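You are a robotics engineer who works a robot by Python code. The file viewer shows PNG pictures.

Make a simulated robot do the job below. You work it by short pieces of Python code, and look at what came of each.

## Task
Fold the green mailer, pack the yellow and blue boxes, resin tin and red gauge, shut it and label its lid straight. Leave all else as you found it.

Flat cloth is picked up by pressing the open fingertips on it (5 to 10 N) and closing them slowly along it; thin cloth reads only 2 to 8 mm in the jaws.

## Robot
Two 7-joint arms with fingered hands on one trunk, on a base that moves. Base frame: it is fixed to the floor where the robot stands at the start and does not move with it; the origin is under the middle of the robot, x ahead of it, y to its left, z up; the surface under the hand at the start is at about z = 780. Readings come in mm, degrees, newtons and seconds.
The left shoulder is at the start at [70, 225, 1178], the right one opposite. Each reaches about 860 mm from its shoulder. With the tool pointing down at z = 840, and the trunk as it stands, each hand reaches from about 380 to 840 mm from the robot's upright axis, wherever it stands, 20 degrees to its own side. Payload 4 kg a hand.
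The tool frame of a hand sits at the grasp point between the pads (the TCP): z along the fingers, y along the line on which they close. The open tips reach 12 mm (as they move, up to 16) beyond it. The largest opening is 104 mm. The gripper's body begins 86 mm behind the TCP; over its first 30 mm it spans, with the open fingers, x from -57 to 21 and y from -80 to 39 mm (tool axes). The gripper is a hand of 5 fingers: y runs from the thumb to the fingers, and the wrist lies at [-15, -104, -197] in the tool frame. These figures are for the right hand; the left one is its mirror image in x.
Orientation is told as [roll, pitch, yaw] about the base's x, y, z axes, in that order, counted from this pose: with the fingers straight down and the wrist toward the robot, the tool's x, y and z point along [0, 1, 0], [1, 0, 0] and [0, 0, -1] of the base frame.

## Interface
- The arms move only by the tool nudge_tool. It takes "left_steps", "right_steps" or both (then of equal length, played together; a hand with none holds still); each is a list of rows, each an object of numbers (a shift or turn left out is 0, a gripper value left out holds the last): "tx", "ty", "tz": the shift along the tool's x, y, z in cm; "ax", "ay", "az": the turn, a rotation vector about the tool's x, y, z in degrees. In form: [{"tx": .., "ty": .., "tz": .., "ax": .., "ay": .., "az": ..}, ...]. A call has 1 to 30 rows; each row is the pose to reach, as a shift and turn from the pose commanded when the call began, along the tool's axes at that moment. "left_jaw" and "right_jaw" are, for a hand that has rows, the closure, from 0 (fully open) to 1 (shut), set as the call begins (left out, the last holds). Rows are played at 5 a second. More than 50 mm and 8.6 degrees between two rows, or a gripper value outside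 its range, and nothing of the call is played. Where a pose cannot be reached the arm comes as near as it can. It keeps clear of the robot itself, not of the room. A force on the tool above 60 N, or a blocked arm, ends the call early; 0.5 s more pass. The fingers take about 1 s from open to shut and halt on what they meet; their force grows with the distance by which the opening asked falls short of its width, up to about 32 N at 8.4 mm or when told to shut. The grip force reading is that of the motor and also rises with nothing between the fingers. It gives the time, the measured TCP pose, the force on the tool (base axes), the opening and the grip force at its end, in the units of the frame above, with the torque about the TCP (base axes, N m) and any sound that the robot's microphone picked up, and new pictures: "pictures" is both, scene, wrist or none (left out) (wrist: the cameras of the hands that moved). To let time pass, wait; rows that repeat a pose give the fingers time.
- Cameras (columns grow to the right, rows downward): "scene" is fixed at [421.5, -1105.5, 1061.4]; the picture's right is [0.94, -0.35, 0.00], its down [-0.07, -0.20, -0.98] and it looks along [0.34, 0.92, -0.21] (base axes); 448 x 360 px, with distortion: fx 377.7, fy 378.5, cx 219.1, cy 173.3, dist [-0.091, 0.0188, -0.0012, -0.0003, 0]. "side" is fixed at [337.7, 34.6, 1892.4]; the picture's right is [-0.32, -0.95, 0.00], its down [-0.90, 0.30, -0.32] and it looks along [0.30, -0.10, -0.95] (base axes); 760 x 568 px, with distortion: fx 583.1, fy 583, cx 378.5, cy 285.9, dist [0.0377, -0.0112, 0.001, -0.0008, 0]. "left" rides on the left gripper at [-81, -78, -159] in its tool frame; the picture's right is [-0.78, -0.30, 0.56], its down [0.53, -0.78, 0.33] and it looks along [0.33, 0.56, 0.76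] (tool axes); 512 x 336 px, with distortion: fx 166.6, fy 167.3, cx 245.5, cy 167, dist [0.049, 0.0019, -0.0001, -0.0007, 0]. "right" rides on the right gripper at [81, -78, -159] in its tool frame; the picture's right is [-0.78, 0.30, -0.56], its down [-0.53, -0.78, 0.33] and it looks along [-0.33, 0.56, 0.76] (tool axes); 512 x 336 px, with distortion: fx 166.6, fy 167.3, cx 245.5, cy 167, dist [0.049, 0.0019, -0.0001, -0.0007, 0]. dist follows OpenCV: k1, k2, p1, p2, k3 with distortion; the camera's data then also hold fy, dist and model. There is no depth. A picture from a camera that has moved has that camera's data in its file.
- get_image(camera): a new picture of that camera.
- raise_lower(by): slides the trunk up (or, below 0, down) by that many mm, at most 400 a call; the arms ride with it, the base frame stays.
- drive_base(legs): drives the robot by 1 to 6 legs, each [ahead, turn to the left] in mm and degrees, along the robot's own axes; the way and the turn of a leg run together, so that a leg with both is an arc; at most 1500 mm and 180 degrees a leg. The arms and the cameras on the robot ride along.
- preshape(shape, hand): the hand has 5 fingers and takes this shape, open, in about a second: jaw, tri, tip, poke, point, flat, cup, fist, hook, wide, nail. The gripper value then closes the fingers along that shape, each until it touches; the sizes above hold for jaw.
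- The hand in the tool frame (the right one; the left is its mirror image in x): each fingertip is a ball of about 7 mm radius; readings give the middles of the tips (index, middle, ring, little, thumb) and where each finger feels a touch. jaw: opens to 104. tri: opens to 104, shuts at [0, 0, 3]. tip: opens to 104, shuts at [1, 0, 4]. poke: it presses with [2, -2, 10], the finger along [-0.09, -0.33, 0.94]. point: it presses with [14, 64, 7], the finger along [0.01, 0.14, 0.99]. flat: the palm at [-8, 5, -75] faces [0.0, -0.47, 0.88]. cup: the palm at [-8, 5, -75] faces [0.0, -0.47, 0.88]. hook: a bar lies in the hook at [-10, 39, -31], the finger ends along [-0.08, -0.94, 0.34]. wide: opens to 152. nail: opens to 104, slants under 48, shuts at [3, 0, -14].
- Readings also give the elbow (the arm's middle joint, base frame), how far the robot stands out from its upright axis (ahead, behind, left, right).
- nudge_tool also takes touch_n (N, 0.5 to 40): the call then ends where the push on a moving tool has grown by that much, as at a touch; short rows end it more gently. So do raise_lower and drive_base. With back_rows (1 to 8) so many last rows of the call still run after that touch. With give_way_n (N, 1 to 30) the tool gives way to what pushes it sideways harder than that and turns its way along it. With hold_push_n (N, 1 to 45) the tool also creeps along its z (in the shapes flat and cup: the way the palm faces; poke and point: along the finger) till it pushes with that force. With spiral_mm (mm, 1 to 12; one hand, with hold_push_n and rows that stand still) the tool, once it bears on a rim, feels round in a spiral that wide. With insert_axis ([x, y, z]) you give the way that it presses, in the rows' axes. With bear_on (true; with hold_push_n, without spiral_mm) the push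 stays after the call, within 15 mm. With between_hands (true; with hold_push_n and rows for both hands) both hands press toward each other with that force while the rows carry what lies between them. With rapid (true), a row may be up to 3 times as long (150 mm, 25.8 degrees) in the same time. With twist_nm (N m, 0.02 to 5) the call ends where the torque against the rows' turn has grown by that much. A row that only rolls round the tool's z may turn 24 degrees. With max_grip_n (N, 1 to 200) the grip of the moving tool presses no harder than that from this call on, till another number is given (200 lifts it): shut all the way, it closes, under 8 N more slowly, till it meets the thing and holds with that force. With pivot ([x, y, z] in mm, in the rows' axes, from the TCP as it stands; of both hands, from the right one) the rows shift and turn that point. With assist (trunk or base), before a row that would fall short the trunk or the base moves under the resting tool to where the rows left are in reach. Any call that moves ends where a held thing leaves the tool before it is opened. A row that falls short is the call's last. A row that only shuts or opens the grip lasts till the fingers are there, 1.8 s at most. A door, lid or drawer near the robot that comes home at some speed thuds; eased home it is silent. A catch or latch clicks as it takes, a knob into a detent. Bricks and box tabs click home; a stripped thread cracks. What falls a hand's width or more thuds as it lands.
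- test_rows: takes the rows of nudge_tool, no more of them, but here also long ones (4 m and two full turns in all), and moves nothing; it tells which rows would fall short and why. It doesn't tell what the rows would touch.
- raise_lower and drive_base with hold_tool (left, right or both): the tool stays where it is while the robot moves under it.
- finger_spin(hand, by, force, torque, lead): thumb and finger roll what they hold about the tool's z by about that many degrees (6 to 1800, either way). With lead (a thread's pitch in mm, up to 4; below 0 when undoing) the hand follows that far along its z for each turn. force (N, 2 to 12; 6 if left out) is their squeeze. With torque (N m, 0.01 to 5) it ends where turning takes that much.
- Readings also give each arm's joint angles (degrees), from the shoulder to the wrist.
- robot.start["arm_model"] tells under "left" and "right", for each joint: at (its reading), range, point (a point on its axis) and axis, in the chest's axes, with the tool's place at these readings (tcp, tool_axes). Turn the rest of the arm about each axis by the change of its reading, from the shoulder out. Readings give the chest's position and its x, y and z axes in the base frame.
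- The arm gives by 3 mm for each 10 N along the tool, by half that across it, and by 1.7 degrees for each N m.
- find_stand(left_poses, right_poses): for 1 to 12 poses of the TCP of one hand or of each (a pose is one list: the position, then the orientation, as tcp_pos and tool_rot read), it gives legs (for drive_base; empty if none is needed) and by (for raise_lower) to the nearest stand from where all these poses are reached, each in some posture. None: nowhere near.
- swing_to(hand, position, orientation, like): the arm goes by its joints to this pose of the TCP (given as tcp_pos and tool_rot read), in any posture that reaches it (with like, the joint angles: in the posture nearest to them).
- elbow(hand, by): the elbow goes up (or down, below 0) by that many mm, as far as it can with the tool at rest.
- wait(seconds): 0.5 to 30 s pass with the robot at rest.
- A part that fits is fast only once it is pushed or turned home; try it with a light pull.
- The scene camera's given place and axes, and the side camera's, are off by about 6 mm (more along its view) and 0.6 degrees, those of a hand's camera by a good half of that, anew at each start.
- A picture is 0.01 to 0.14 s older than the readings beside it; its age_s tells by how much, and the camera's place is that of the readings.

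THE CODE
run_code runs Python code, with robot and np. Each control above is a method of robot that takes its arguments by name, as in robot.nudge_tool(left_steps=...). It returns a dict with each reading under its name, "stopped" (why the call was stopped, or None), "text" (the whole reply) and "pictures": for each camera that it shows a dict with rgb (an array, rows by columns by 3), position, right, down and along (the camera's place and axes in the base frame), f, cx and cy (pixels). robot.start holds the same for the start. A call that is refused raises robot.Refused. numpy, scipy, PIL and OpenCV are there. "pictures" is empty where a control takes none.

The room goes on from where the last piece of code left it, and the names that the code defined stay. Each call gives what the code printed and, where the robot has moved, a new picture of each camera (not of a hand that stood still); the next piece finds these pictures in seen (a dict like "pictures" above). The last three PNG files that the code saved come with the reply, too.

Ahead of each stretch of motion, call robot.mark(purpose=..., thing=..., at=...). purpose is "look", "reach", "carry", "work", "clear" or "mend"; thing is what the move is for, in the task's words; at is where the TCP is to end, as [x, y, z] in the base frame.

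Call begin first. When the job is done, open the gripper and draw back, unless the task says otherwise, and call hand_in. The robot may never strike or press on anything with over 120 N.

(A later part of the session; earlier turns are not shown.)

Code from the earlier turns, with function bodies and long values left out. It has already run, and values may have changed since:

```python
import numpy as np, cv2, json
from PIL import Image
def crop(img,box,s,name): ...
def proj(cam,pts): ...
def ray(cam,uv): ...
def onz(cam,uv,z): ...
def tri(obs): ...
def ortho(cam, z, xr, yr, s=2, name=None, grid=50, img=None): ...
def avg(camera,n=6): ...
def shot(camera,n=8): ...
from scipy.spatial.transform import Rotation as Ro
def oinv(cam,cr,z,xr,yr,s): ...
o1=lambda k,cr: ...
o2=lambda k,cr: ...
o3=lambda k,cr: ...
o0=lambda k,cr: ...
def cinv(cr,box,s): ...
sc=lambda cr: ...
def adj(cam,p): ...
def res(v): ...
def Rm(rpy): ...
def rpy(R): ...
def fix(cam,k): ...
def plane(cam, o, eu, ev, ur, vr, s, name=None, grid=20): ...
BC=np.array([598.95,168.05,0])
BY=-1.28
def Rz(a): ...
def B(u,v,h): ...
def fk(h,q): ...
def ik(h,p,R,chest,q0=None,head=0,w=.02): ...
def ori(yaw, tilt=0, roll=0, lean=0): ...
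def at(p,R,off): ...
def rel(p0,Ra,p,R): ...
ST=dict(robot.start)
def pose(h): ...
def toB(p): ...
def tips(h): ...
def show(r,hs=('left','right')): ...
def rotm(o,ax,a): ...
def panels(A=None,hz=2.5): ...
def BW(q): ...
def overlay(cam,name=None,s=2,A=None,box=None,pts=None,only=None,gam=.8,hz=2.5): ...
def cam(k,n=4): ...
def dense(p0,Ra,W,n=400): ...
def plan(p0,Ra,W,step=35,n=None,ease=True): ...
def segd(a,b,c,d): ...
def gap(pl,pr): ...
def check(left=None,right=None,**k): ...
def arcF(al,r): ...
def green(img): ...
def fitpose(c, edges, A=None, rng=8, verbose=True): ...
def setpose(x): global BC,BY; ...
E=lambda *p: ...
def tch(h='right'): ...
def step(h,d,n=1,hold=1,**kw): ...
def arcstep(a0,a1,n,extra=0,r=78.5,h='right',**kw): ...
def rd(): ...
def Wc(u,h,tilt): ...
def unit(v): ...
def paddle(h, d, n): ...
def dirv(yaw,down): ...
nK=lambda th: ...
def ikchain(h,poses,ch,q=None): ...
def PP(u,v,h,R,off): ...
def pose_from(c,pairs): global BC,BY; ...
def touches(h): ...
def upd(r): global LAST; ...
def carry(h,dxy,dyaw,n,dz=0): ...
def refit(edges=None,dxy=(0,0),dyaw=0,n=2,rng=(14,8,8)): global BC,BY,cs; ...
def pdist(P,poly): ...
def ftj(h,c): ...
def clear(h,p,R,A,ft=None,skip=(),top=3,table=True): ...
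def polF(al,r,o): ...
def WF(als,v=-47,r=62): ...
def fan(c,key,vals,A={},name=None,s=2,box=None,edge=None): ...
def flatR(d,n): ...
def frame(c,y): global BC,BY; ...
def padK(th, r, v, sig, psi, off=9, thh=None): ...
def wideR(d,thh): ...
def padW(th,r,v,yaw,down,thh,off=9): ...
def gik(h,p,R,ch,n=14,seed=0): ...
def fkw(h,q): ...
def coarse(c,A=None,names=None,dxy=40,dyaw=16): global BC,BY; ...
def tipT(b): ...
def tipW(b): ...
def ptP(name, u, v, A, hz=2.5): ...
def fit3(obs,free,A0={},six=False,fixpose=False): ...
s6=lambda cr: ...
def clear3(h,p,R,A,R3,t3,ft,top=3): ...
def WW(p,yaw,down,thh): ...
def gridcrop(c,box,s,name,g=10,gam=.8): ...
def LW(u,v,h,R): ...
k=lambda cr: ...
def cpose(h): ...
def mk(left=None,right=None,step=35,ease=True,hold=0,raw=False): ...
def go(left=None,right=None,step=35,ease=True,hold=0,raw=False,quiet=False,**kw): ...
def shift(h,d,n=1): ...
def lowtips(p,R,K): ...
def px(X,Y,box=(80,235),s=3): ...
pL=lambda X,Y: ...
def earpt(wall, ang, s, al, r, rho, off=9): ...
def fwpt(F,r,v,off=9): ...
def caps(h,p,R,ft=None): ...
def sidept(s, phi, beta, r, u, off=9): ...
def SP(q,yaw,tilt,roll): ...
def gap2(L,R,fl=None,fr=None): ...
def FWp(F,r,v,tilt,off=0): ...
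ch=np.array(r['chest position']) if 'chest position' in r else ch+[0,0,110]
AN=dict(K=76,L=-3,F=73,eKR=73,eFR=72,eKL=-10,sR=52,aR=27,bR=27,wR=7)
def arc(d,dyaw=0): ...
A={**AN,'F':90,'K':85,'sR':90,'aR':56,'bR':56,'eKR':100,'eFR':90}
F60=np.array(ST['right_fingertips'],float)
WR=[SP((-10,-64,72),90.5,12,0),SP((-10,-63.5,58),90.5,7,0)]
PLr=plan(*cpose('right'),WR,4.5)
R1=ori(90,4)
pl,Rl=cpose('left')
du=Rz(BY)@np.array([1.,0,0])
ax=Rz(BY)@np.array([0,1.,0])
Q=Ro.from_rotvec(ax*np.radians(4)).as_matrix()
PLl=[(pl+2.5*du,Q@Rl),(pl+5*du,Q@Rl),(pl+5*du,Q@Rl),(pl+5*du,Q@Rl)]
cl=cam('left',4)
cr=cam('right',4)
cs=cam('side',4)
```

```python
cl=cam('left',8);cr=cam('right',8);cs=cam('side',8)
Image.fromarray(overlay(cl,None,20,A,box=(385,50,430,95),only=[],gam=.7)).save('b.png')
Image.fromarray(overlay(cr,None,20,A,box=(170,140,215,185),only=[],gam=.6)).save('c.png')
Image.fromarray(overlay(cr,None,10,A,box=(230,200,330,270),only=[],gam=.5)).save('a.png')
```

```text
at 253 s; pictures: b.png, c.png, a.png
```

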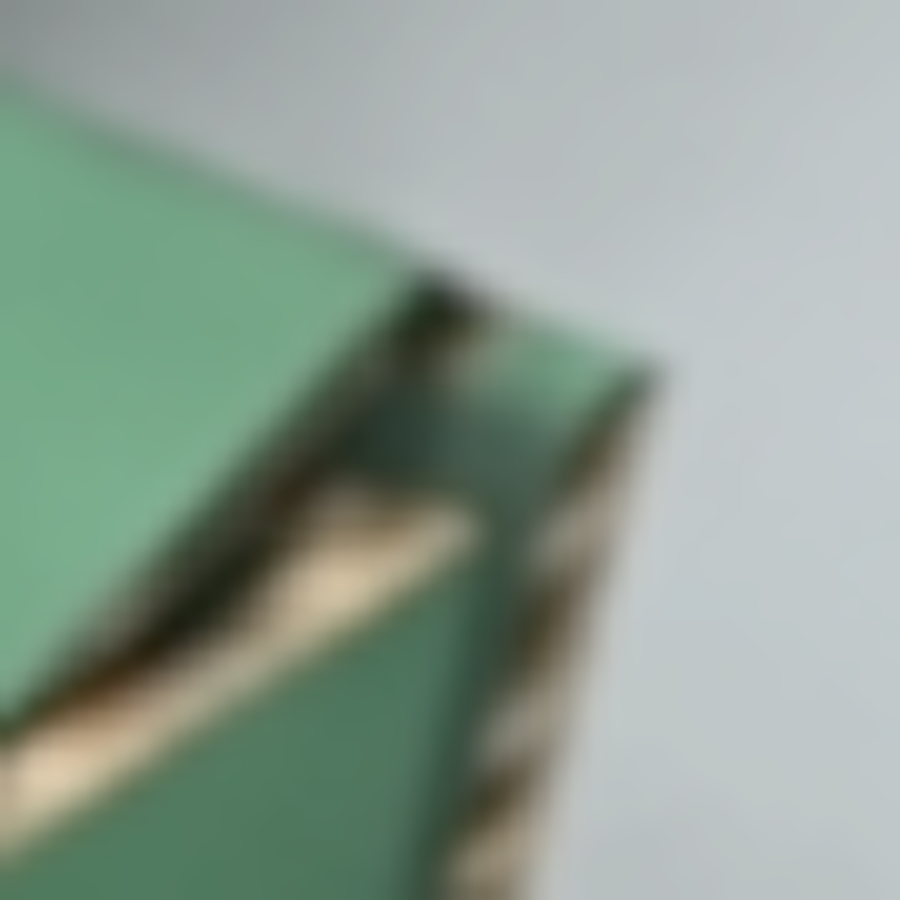

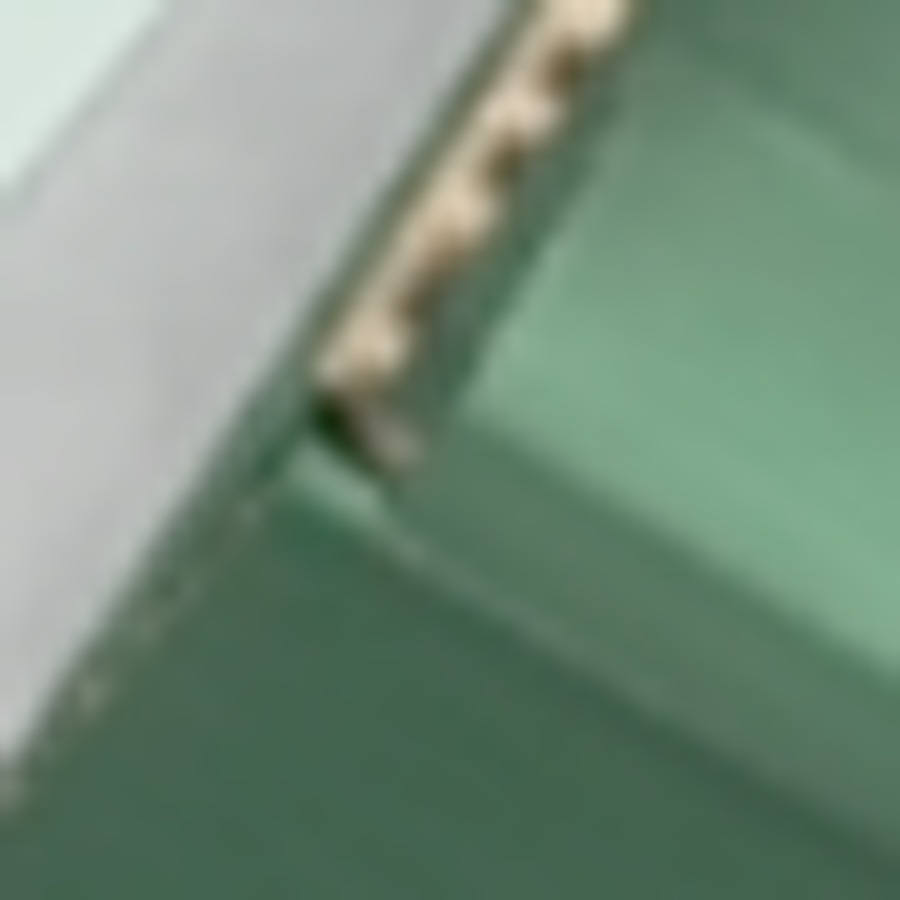

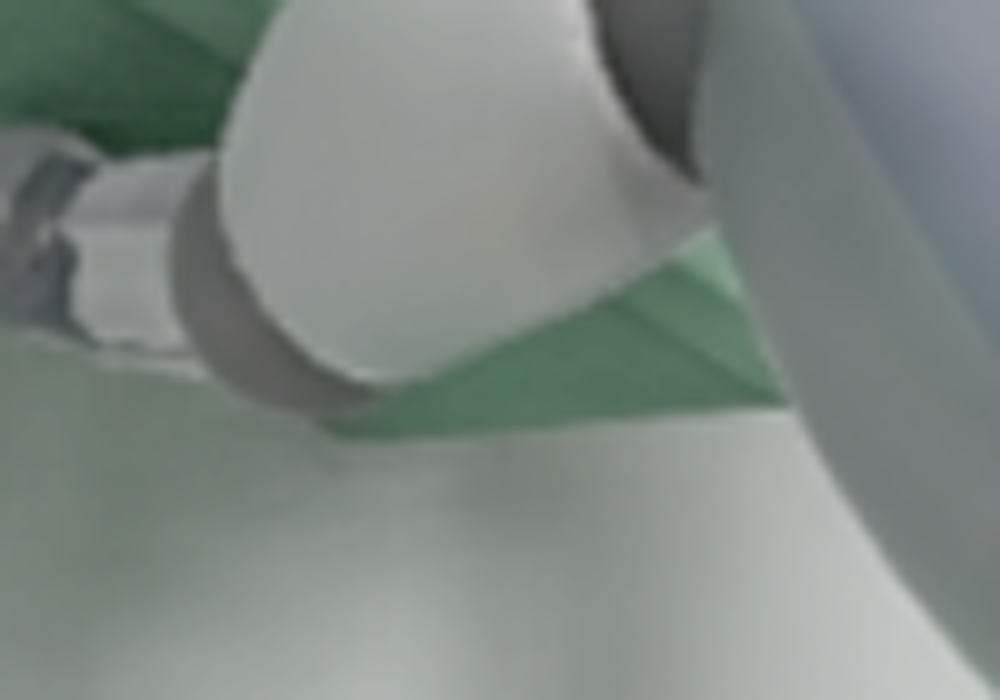

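```python
L20=lambda X,Y:px(X,Y,(385,50),20);R20=lambda X,Y:px(X,Y,(170,140),20)
for nm,a,b in (('side top',L20(660,368),R20(285,475)),('b hinge',L20(425,265),R20(465,402)),('front top',L20(478,530),R20(320,385)),('side bottom',px(1035,782,(230,0),6),px(137,483,(140,110),6))):
    p,e=tri([(cl,a),(cr,b)]);print(nm,toB(p).round(1),np.round(e,1))
c=cs;P4=lambda X,Y:px(X,Y,(180,290),4)
Image.fromarray(overlay(cs,None,3,dict(AN,K=79,L=-2,F=90,sR=90,aR=40,bR=88,eKR=92,eFR=90),box=(80,235,460,568))).save('a.png')
Image.fromarray(overlay(cl,None,2.5,dict(AN,K=79,L=-2,F=90,sR=90,aR=40,bR=88,eKR=92,eFR=90))).save('b.png')
Image.fromarray(overlay(cr,None,2.5,dict(AN,K=79,L=-2,F=90,sR=90,aR=40,bR=88,eKR=92,eFR=90))).save('c.png')
```

```text
side top [ -81.2 -128.1   79.3] [1.4 0.9]
b hinge [ -77.  -124.2   85.3] [0.9 0.7]
front top [ -82.  -122.7   78.3] [1.2 0.9]
side bottom [ -80.8 -127.3    5.6] [1.1 0.8]
at 253 s; pictures: a.png, b.png, c.png
```

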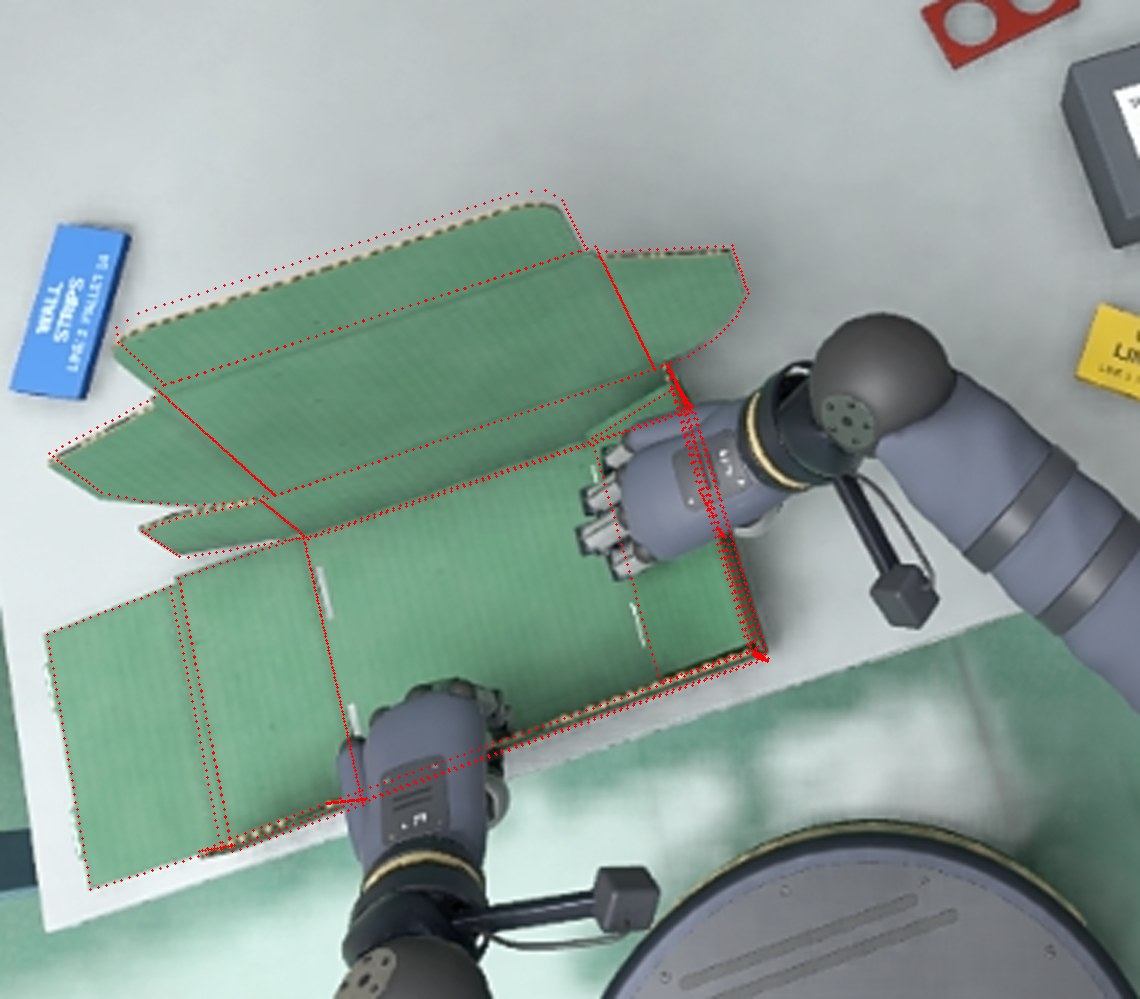

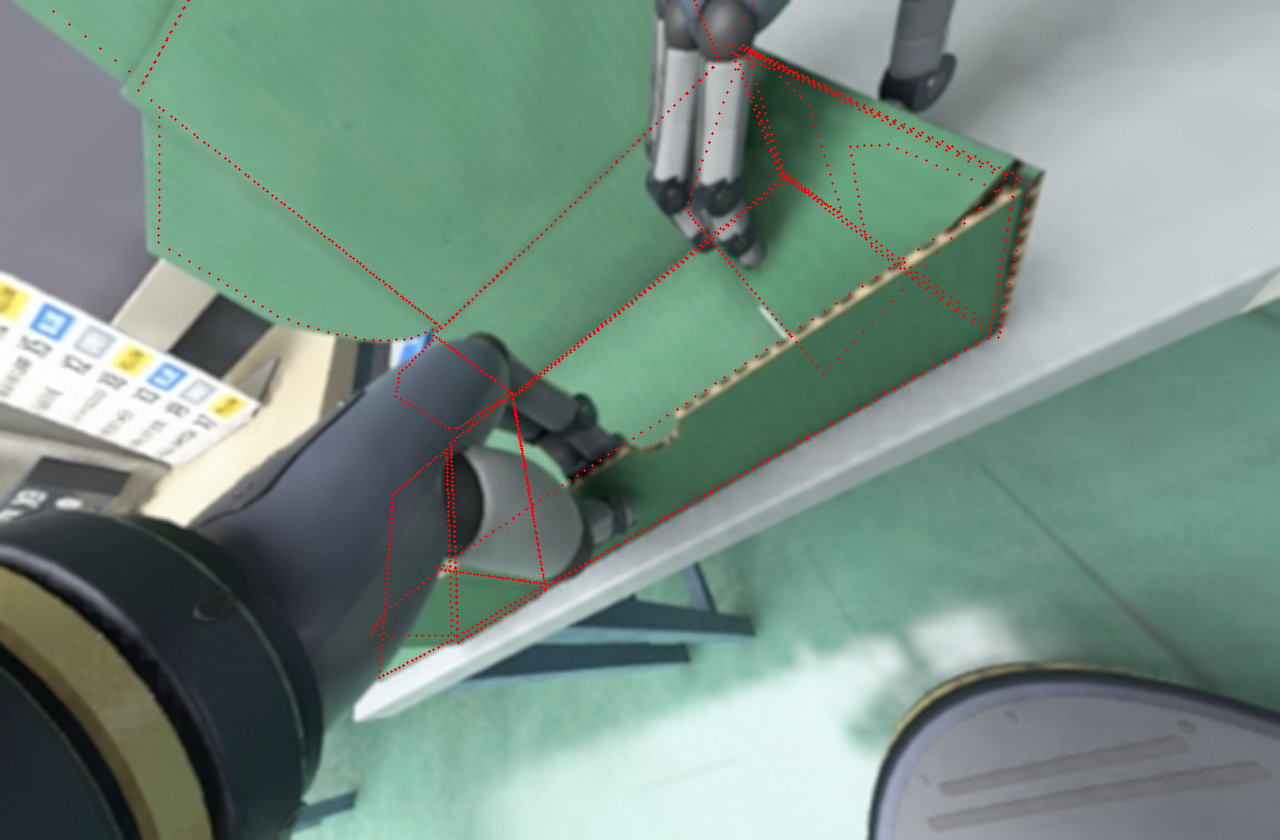

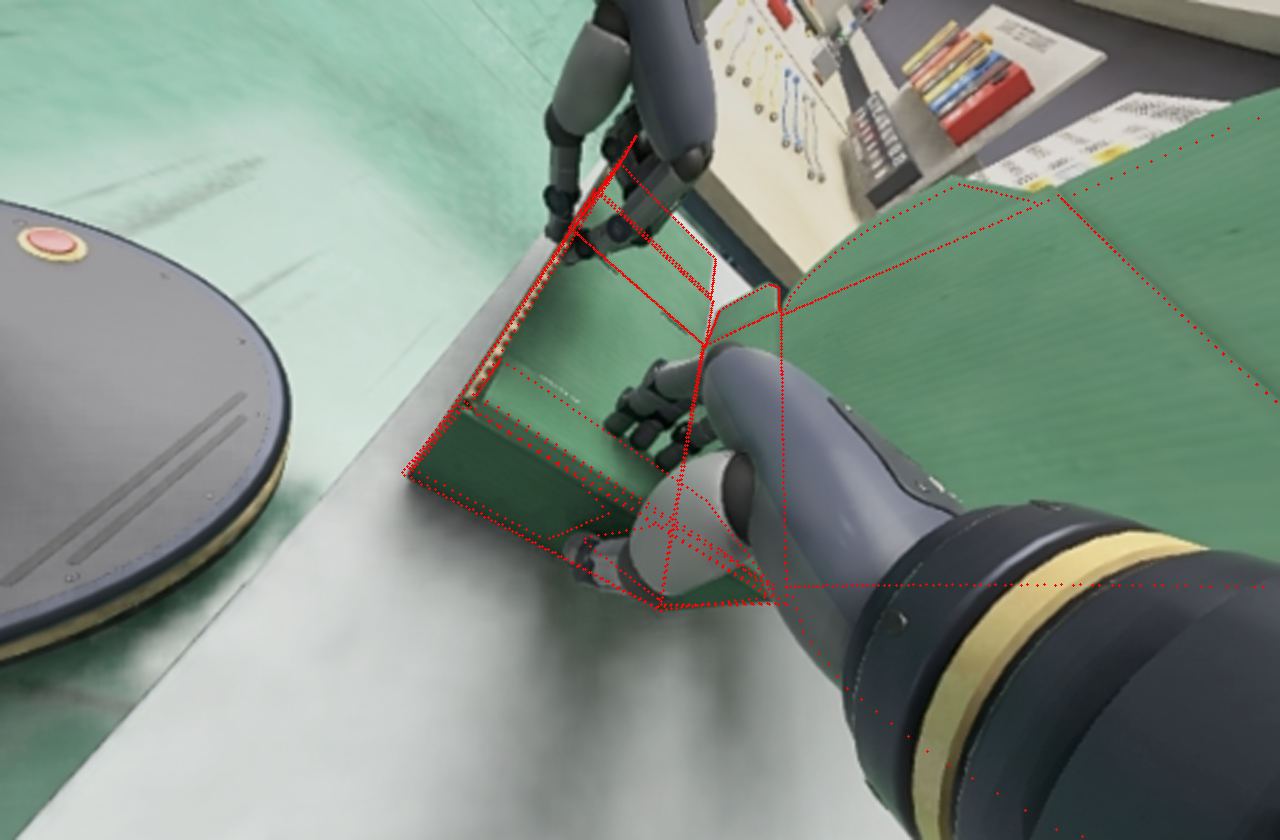

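```python
robot.mark(purpose='mend',thing='green mailer back wall',at=B(75,130,165).tolist())
pl,Rl=cpose('left')
r=go(left=[(pl+[0,0,3],Rl)]*4,right=[(B(-6,-106,52),ori(90,6)),(B(-6.5,-102,57),ori(90,7))]+[(B(-6.5,-102,57),ori(90,7))]*2,raw=True,left_jaw=0.45,right_jaw=0.605,max_grip_n=200)
print(touches('left'),touches('right'))
A=dict(AN,K=79,L=-2,F=82,sR=90,aR=25,bR=95,eKR=92,eFR=90)
cl=cam('left');cr=cam('right')
Image.fromarray(overlay(cl,None,2.5,A)).save('b.png');Image.fromarray(overlay(cr,None,6,A,box=(140,110,330,280),only=['F'],gam=.6)).save('c.png')
```

```text
left off aim [ 1.  -1.8 -0.3] 
right off aim [ 0.6 -1.   0.1] 
t 255.2 stopped: None
  > right_touch: [-, [-15.4, 35.7, 11.7], -, -, -]
  > left joints allow a turn about the tool's z of: [290.0, -80.0]
  > right joints allow a turn about the tool's z of: [90.0, -140.0]
  > stops so far: 1, the hardest at 62 N
  left tcpB [-78.8  36.9  52.1] rot [-0.7, -3.4, -0.8] F [-0.6, 0.1, 1.0] w 56.1 g 0.1 q [19, 36, -69, 120, -8, -79, 74] elb [190, 575, 1027]
     indexB [-44.2  27.4  50.1] thumbB [-114.4   37.2   47.4]
  right tcpB [  -5.9 -103.    57.1] rot [0.1, -6.9, 90.3] F [0.7, 1.1, 0.7] w 60.4 g 0.0 q [23, 20, -34, 87, 67, -74, -63] elb [230, -154, 1005]
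     indexB [-12.3 -66.   57.4] thumbB [  -5.3 -140.2   49.2]
[] [(1, [9.4, -66.2, 49.7])]
at 255 s; pictures: scene, right, left, side, b.png, c.png
```

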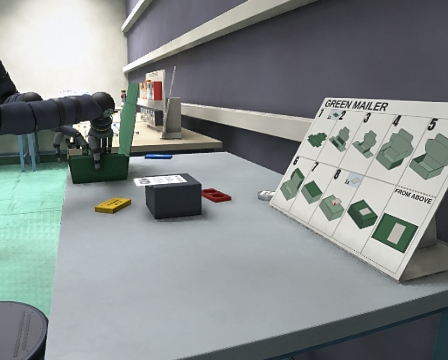

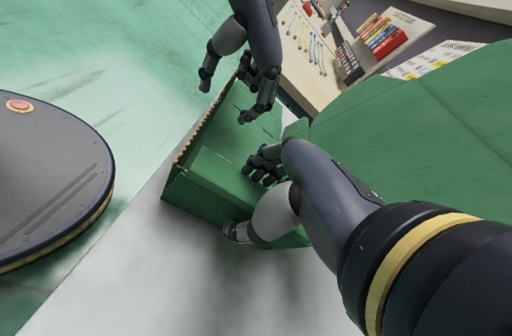

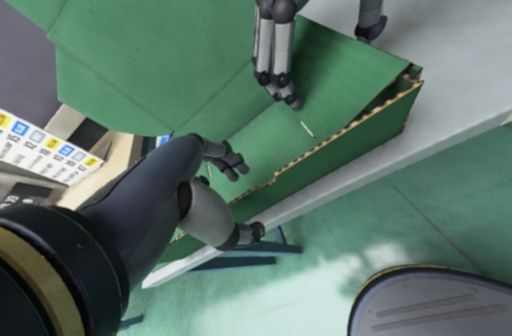

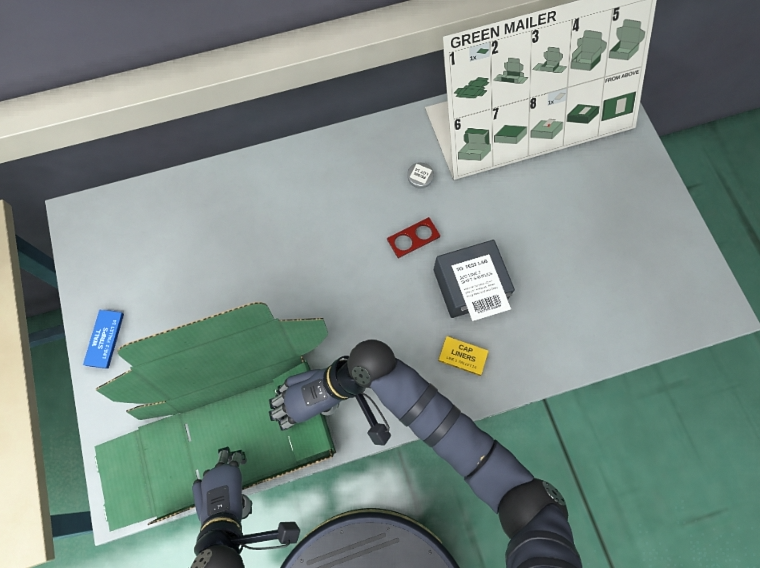

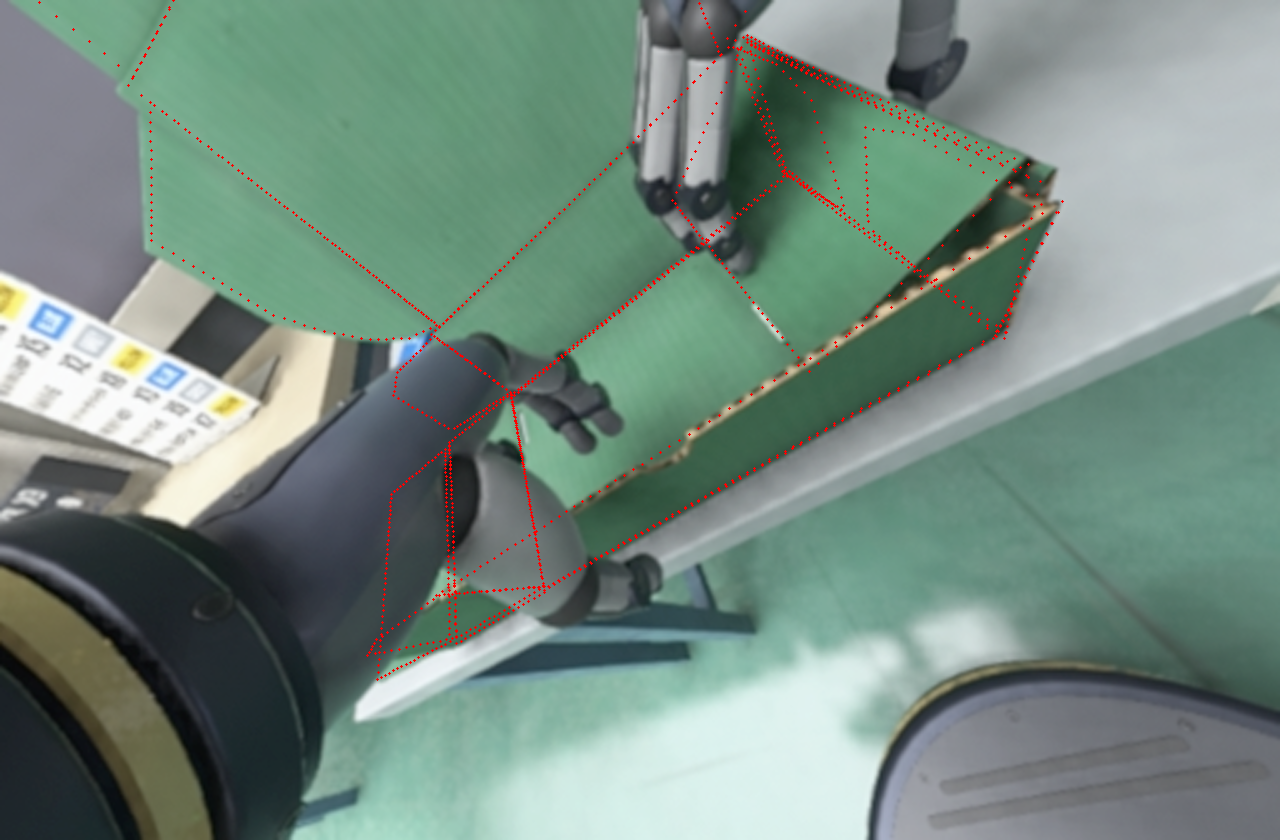

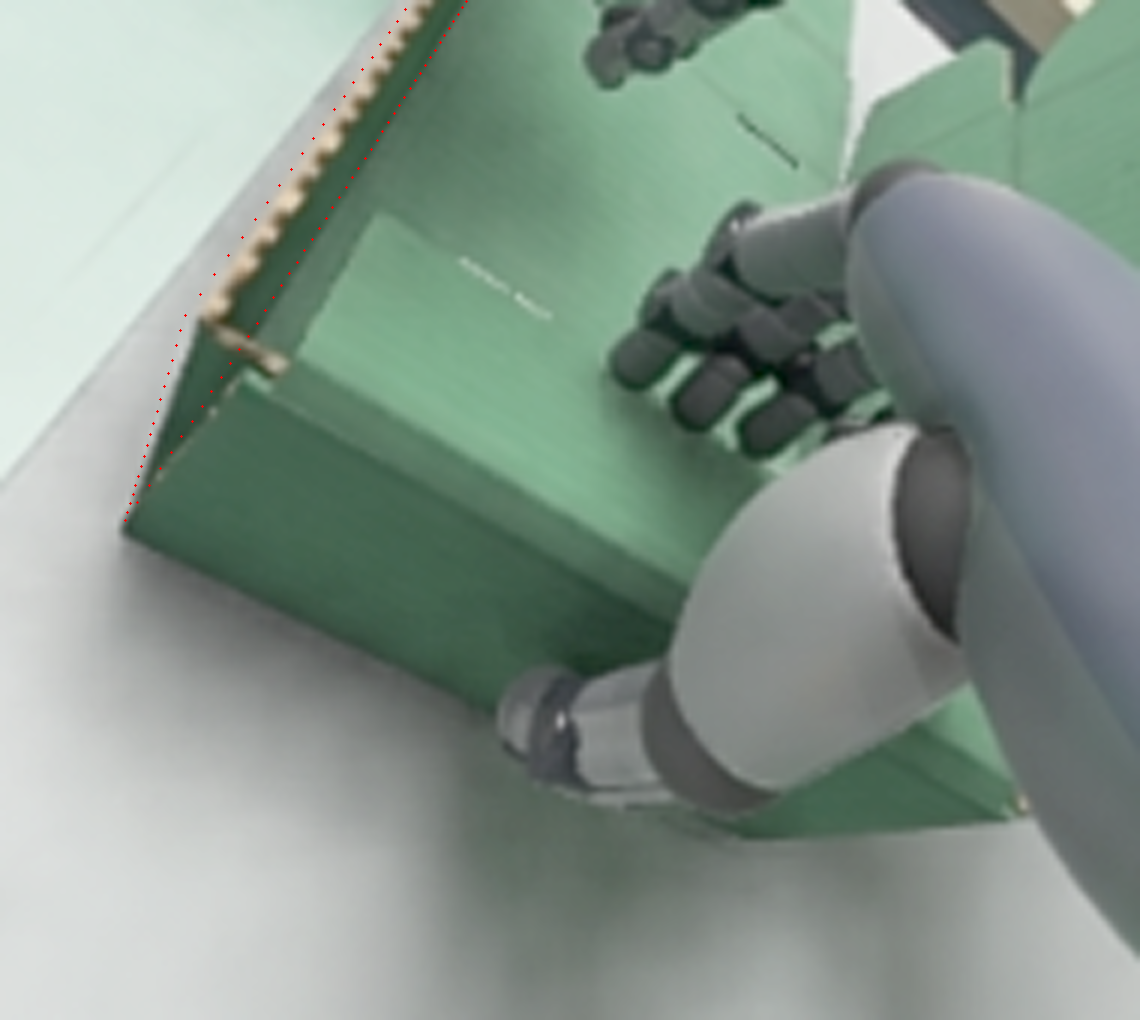

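```python
def WG(th,r,v,down=20):
    n=nK(th);e=np.array([n[2],0,-n[0]]);y=-n;z=-np.cos(np.radians(down))*np.array([0,1.,0])-np.sin(np.radians(down))*e
    return (B(*(np.array([81,v,1.25])+r*e)),Rz(BY)@np.array([np.cross(y,z),y,z]).T)
pl,Rl=pose('left');FL=np.array(ST['left_fingertips'])
G=WG(77.5,178,160);Rm_=Ro.from_matrix(G[1]@Rl.T).as_rotvec();Rf=lambda f:Ro.from_rotvec(Rm_*f).as_matrix()@Rl
WLp=[(pl+[-3,2,48],Rl),(B(-50,85,140),Rf(.25)),(B(20,180,180),Rf(.65)),(B(85,218,192),Rf(.95)),WG(77.5,194,206),G]
PL=check(left=WLp,step=42)
for pp,RR in PL['left']: print(toB(pp).round(0),clear('left',pp,RR,A,ft=FL,top=2),(pp+RR@np.array([15,-104,-197])).round())
ikchain('left',list(enumerate(WLp+[WG(89,178,160)])),ch);
```

```text
rows 14 hand gap (59.7, 'f0a', 'f0a')
every row is in reach
left fingertips at the last pose, as now bent (base frame): [[643.0, 381.0, 954.0], [640.0, 387.0, 937.0], [600.0, 448.0, 952.0], [596.0, 458.0, 943.0], [572.0, 384.0, 961.0]]
[-81.  37.  72.] [(15.6, 'thumb', 'F'), (32.6, 'f3a', 'F')] [ 293.  282. 1042.]
[-81.  40. 106.] [(24.5, 'thumb', 'F'), (43.2, 'f0b', 'F')] [ 294.  291. 1076.]
[-70.  57. 124.] [(34.6, 'thumb', 'F'), (61.4, 'f1b', 'F')] [ 309.  330. 1092.]
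[-53.  80. 137.] [(47.0, 'thumb', 'F'), (64.1, 'thumb', 'eFL')] [ 330.  374. 1102.]
[-38. 103. 150.] [(62.7, 'thumb', 'F'), (68.0, 'thumb', 'eFL')] [ 349.  418. 1107.]
[-21. 129. 161.] [(67.7, 'f1a', 'wL'), (69.7, 'f1b', 'wL')] [ 369.  464. 1109.]
[ -3. 155. 171.] [(51.0, 'f1a', 'wL'), (53.0, 'f1b', 'wL')] [ 389.  508. 1107.]
[ 16. 176. 179.] [(40.6, 'f1a', 'wL'), (40.7, 'f0a', 'wL')] [ 411.  547. 1101.]
[ 35. 193. 184.] [(34.7, 'f0b', 'wL'), (35.0, 'f0a', 'wL')] [ 432.  579. 1091.]
[ 56. 209. 189.] [(25.9, 'f0b', 'wL'), (30.6, 'f1b', 'wL')] [ 453.  608. 1078.]
[ 79. 218. 192.] [(19.1, 'f0b', 'wL'), (26.3, 'f1b', 'wL')] [ 477.  628. 1061.]
[115. 212. 191.] [(26.1, 'f0b', 'wL'), (31.3, 'f1b', 'wL')] [ 513.  627. 1049.]
[122. 178. 182.] [(23.6, 'thumb', 'wL'), (27.1, 'f0b', 'wL')] [ 520.  595. 1036.]
[120. 160. 175.] [(19.7, 'f2b', 'wL'), (22.8, 'f3a', 'wL')] [ 518.  576. 1030.]
0 [ 22.  36. -67. 128.  -4. -87.  72.] 0.0 elbow [ 200.  578. 1034.] wrist [ 292.  284. 1071.]
1 [ 22.  54. -54. 130.  19. -64.  76.] 0.0 elbow [ 179.  653. 1098.] wrist [ 334.  384. 1104.]
2 [ 11.  63. -28. 108.  81. -37.  38.] 0.0 elbow [ 137.  688. 1137.] wrist [ 415.  554. 1099.]
3 [ 16.  48. -16.  81. 108. -54.  14.] 0.0 elbow [ 172.  638. 1076.] wrist [ 482.  630. 1057.]
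4 [ 24.  42. -19.  71. 108. -57.  13.] 0.0 elbow [ 211.  613. 1068.] wrist [ 520.  623. 1045.]
5 [ 23.  39. -21.  76. 104. -51.  16.] 0.0 elbow [ 208.  600. 1054.] wrist [ 517.  577. 1030.]
6 [ 11.  39. -13.  85. 108. -47.   3.] 0.0 elbow [ 159.  599. 1035.] wrist [ 469.  577. 1014.]
at 255 s; pictures: scene, side
```

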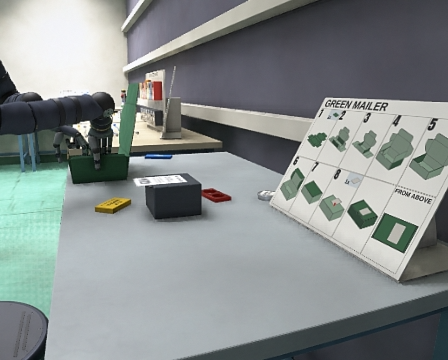

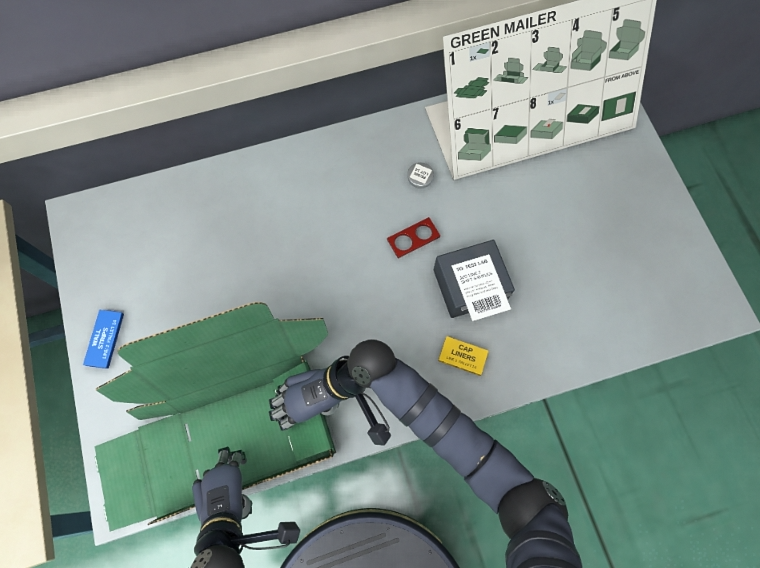

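```python
r=go(left=WLp,step=42,quiet=True)
cl=cam('left');Image.fromarray(overlay(cl,None,2.5,A)).save('b.png')
r=go(left=[G]*3,raw=True,left_jaw=1,quiet=True);print(touches('left'))
PLl=[WG(t,178,160) for t in (79,81.5,84,86.5,88.5,89.5,89.5,89.5)]
pr,Rr=pose('right');PLr=[(pr+[0,0,-2.5],Rr)]*len(PLl)
r=go(left=PLl,right=PLr,raw=True);print(touches('left'),touches('right'))
A=dict(A,K=88,L=1)
cs=cam('side');Image.fromarray(overlay(cs,None,3,A,box=(80,235,460,568))).save('a.png')
cl=cam('left');Image.fromarray(overlay(cl,None,2.5,A)).save('c.png')
```

```text
[]
left off aim [1.  2.1 0.4] 
right off aim [0.7 0.9 1. ] 
t 261.7 stopped: None
  > left_touch: [[-8.8, 1.8, 3.7], [9.9, 2.1, 3.3], -, -, [-0.6, -1.2, 1.9]]
  > right_touch: [-, [-14.9, 36.1, 10.3], -, -, -]
  > left joints allow a turn about the tool's z of: [80.0, -160.0]
  > right joints allow a turn about the tool's z of: [90.0, -140.0]
  > stops so far: 1, the hardest at 62 N
  left tcpB [ 83.6 162.1 179.6] rot [-70.2, 0.3, 0.4] F [1.4, -1.0, 1.1] w 0.5 g 32.3 q [16, 49, -30, 84, 128, -36, -7] elb [169, 641, 1080]
     indexB [ 89.8 155.5 186.4] thumbB [ 78.7 159.7 179.3]
  right tcpB [  -5.7 -101.9   55.4] rot [0.1, -7.0, 90.4] F [1.2, 0.7, 1.1] w 60.6 g 0.1 q [23, 20, -34, 87, 67, -74, -63] elb [226, -154, 1007]
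     indexB [-12.1 -64.9  55.7] thumbB [  -5.  -139.1   47.4]
[(0, [85.5, 155.6, 186.6]), (1, [85.7, 162.3, 169.2]), (4, [82.4, 160.1, 179.5])] [(1, [9.0, -64.8, 49.6])]
at 262 s; pictures: scene, left, side, b.png, a.png, c.png
```

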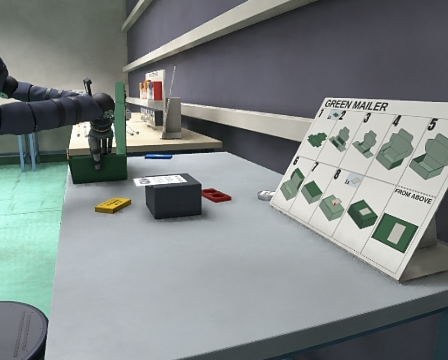

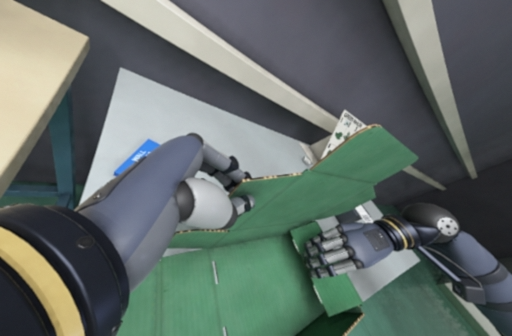

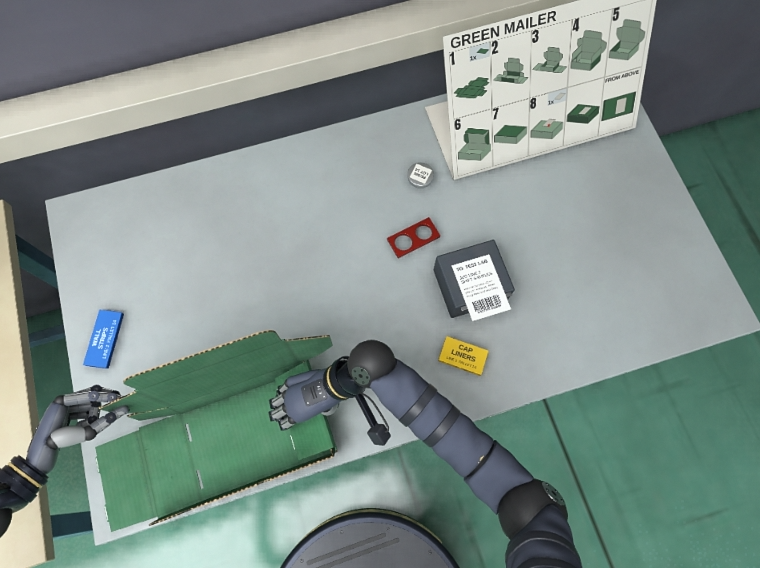

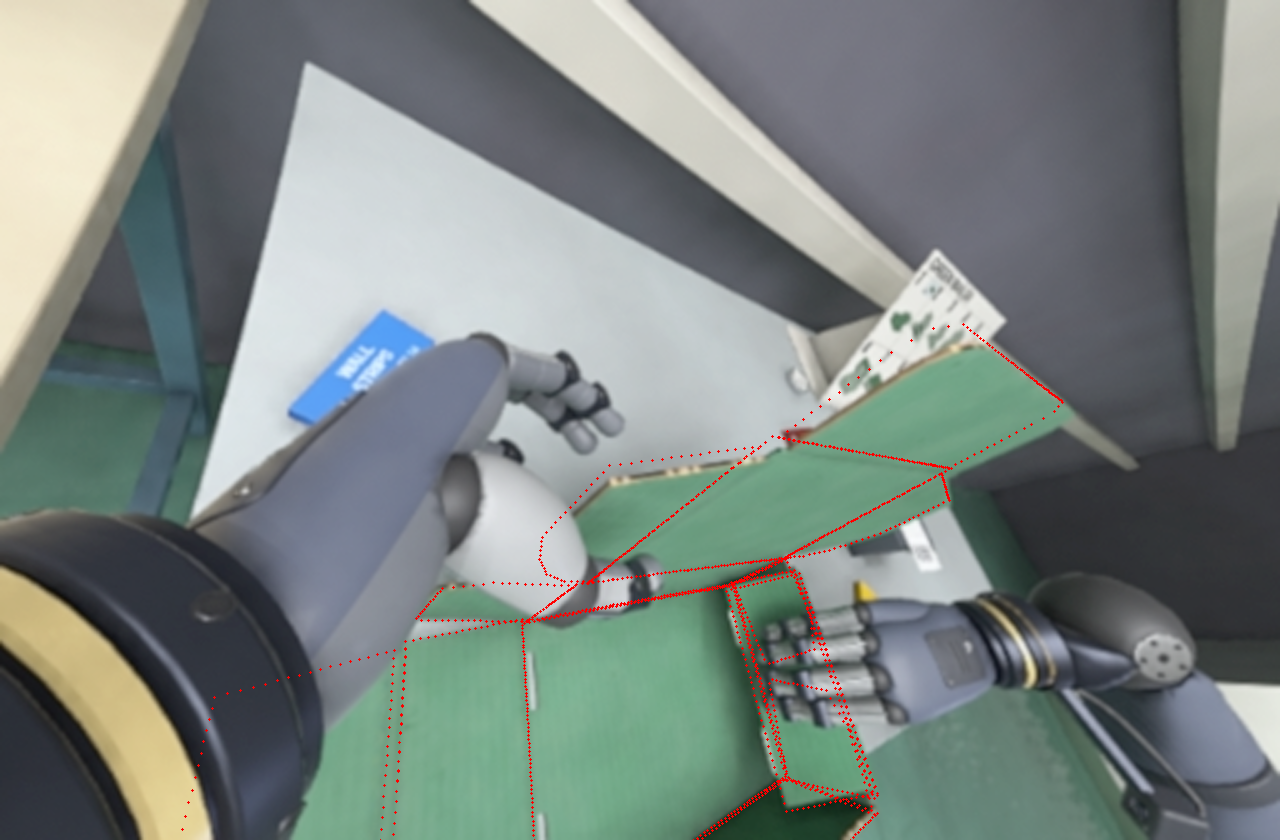

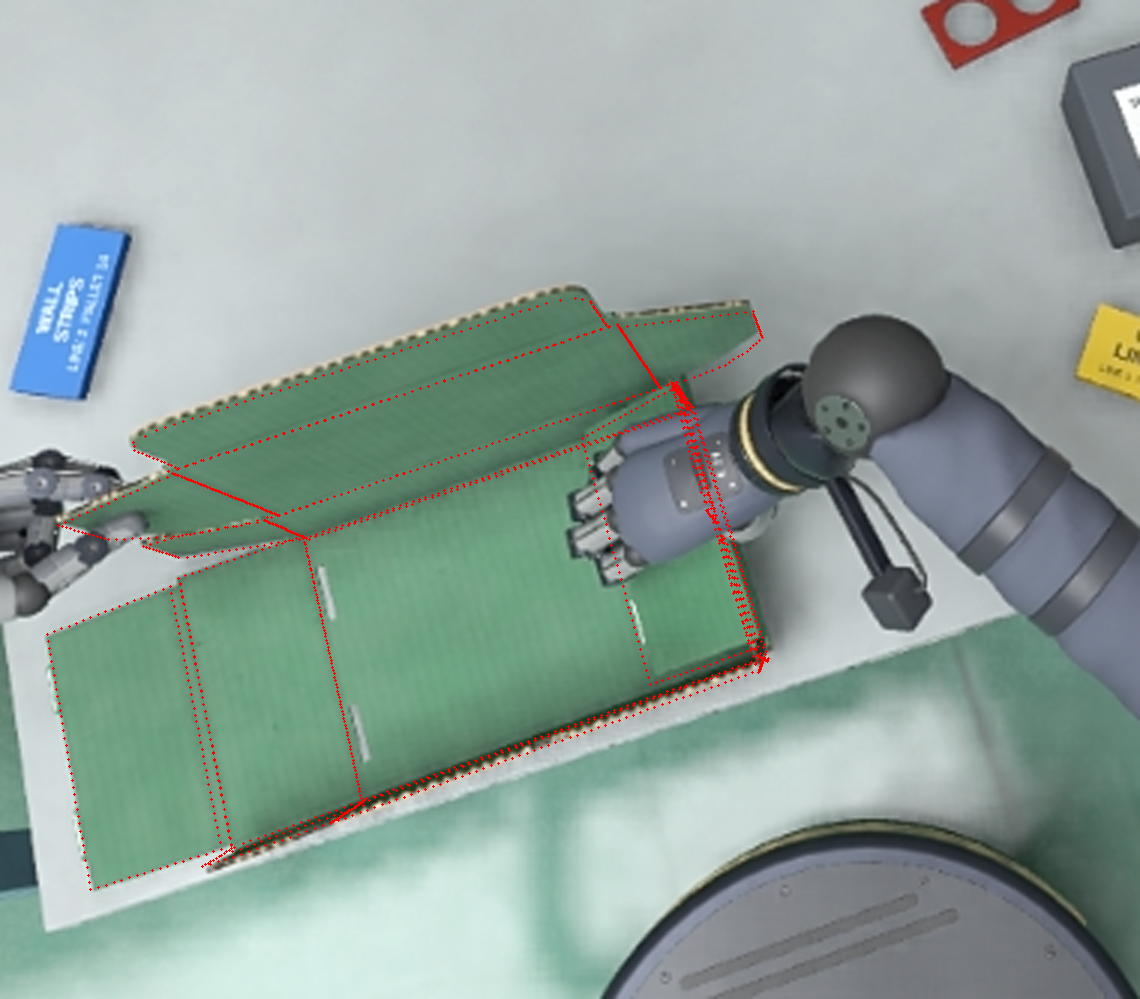

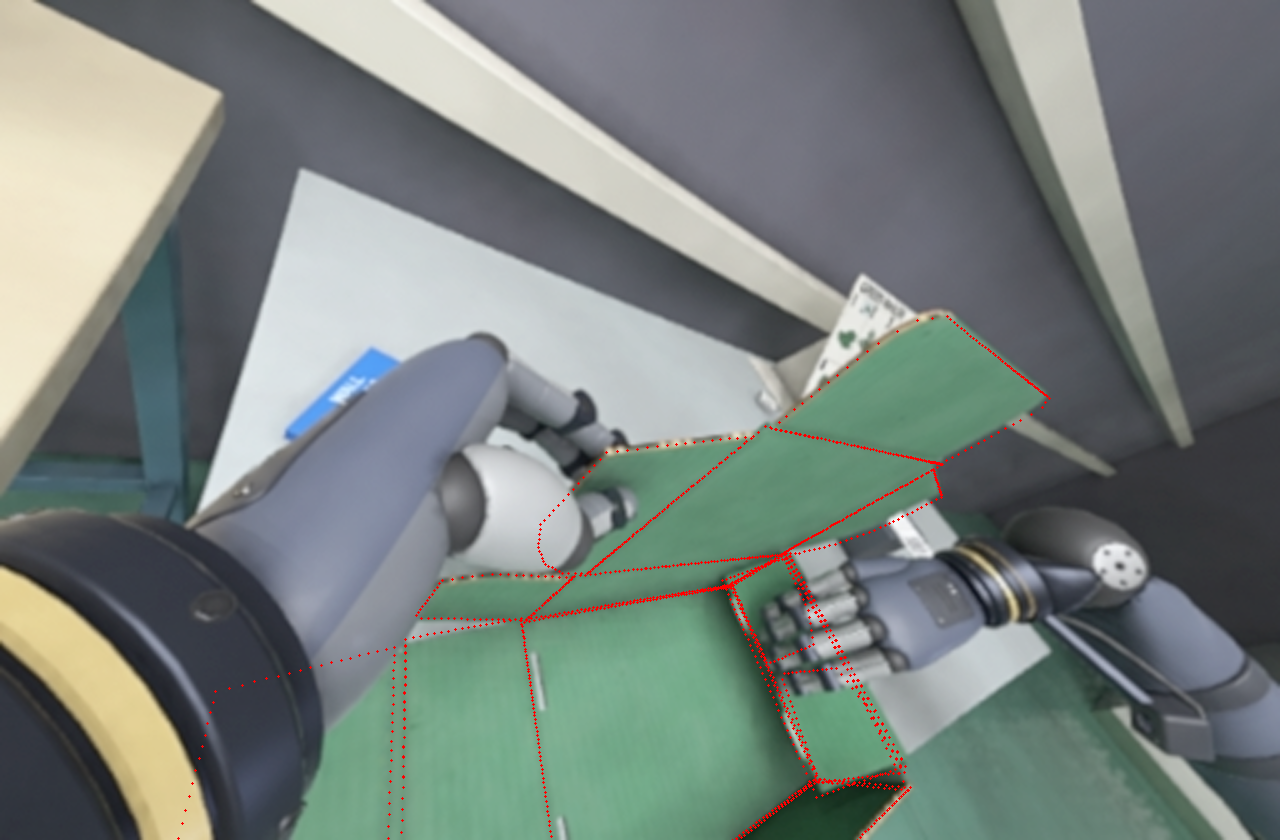

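```python
robot.mark(purpose='work',thing='green mailer right inner wall',at=B(-5,-123,36).tolist())
R1=ori(90,4)
r=go(right=[(B(-5,-110,52),ori(90,5.5)),(B(-5,-115,45),R1),(B(-5,-115,45),R1),(B(-5,-115,45),R1)],raw=True,right_jaw=0.78);print(touches('right'),ST['left_force'])
cl=cam('left',4);Image.fromarray(overlay(cl,None,6,A,box=(260,190,420,336),only=[])).save('b.png')
cr=cam('right',4);Image.fromarray(overlay(cr,None,6,A,box=(140,110,330,280),only=[],gam=.6)).save('c.png')
```

```text
right off aim [ 0.7  0.6 -0.9] 
t 262.9 stopped: stopped in row 4 (right hand): the held thing left the tool; the commanded pose is now the measured one
  > left_touch: [[-7.6, 2.0, 4.2], [9.5, 2.2, 3.3], -, -, [-0.3, -1.2, 1.8]]
  > right_touch: [[5.8, 24.3, 7.6], -, -, -, [0.6, -16.2, 2.9]]
  > right joints allow a turn about the tool's z of: [100.0, -140.0]
  > stops so far: 1, the hardest at 62 N
  > stopped in row 4 (right hand): the held thing left the tool; the commanded pose is now the measured one
  right tcpB [  -4.3 -114.4   44.1] rot [0.2, -4.0, 90.1] F [0.6, 2.1, 0.2] w 41.5 g 4.7 q [23, 20, -35, 86, 65, -74, -63] elb [226, -158, 1010]
     indexB [ -9.6 -85.6  42.5] thumbB [  -4.1 -138.2   40. ]
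[(0, [-10.0, -89.7, 38.2]), (4, [-4.9, -130.4, 40.1])] [0.5, -1.3, 1.3]
at 263 s; pictures: scene, right, side, b.png, c.png
```

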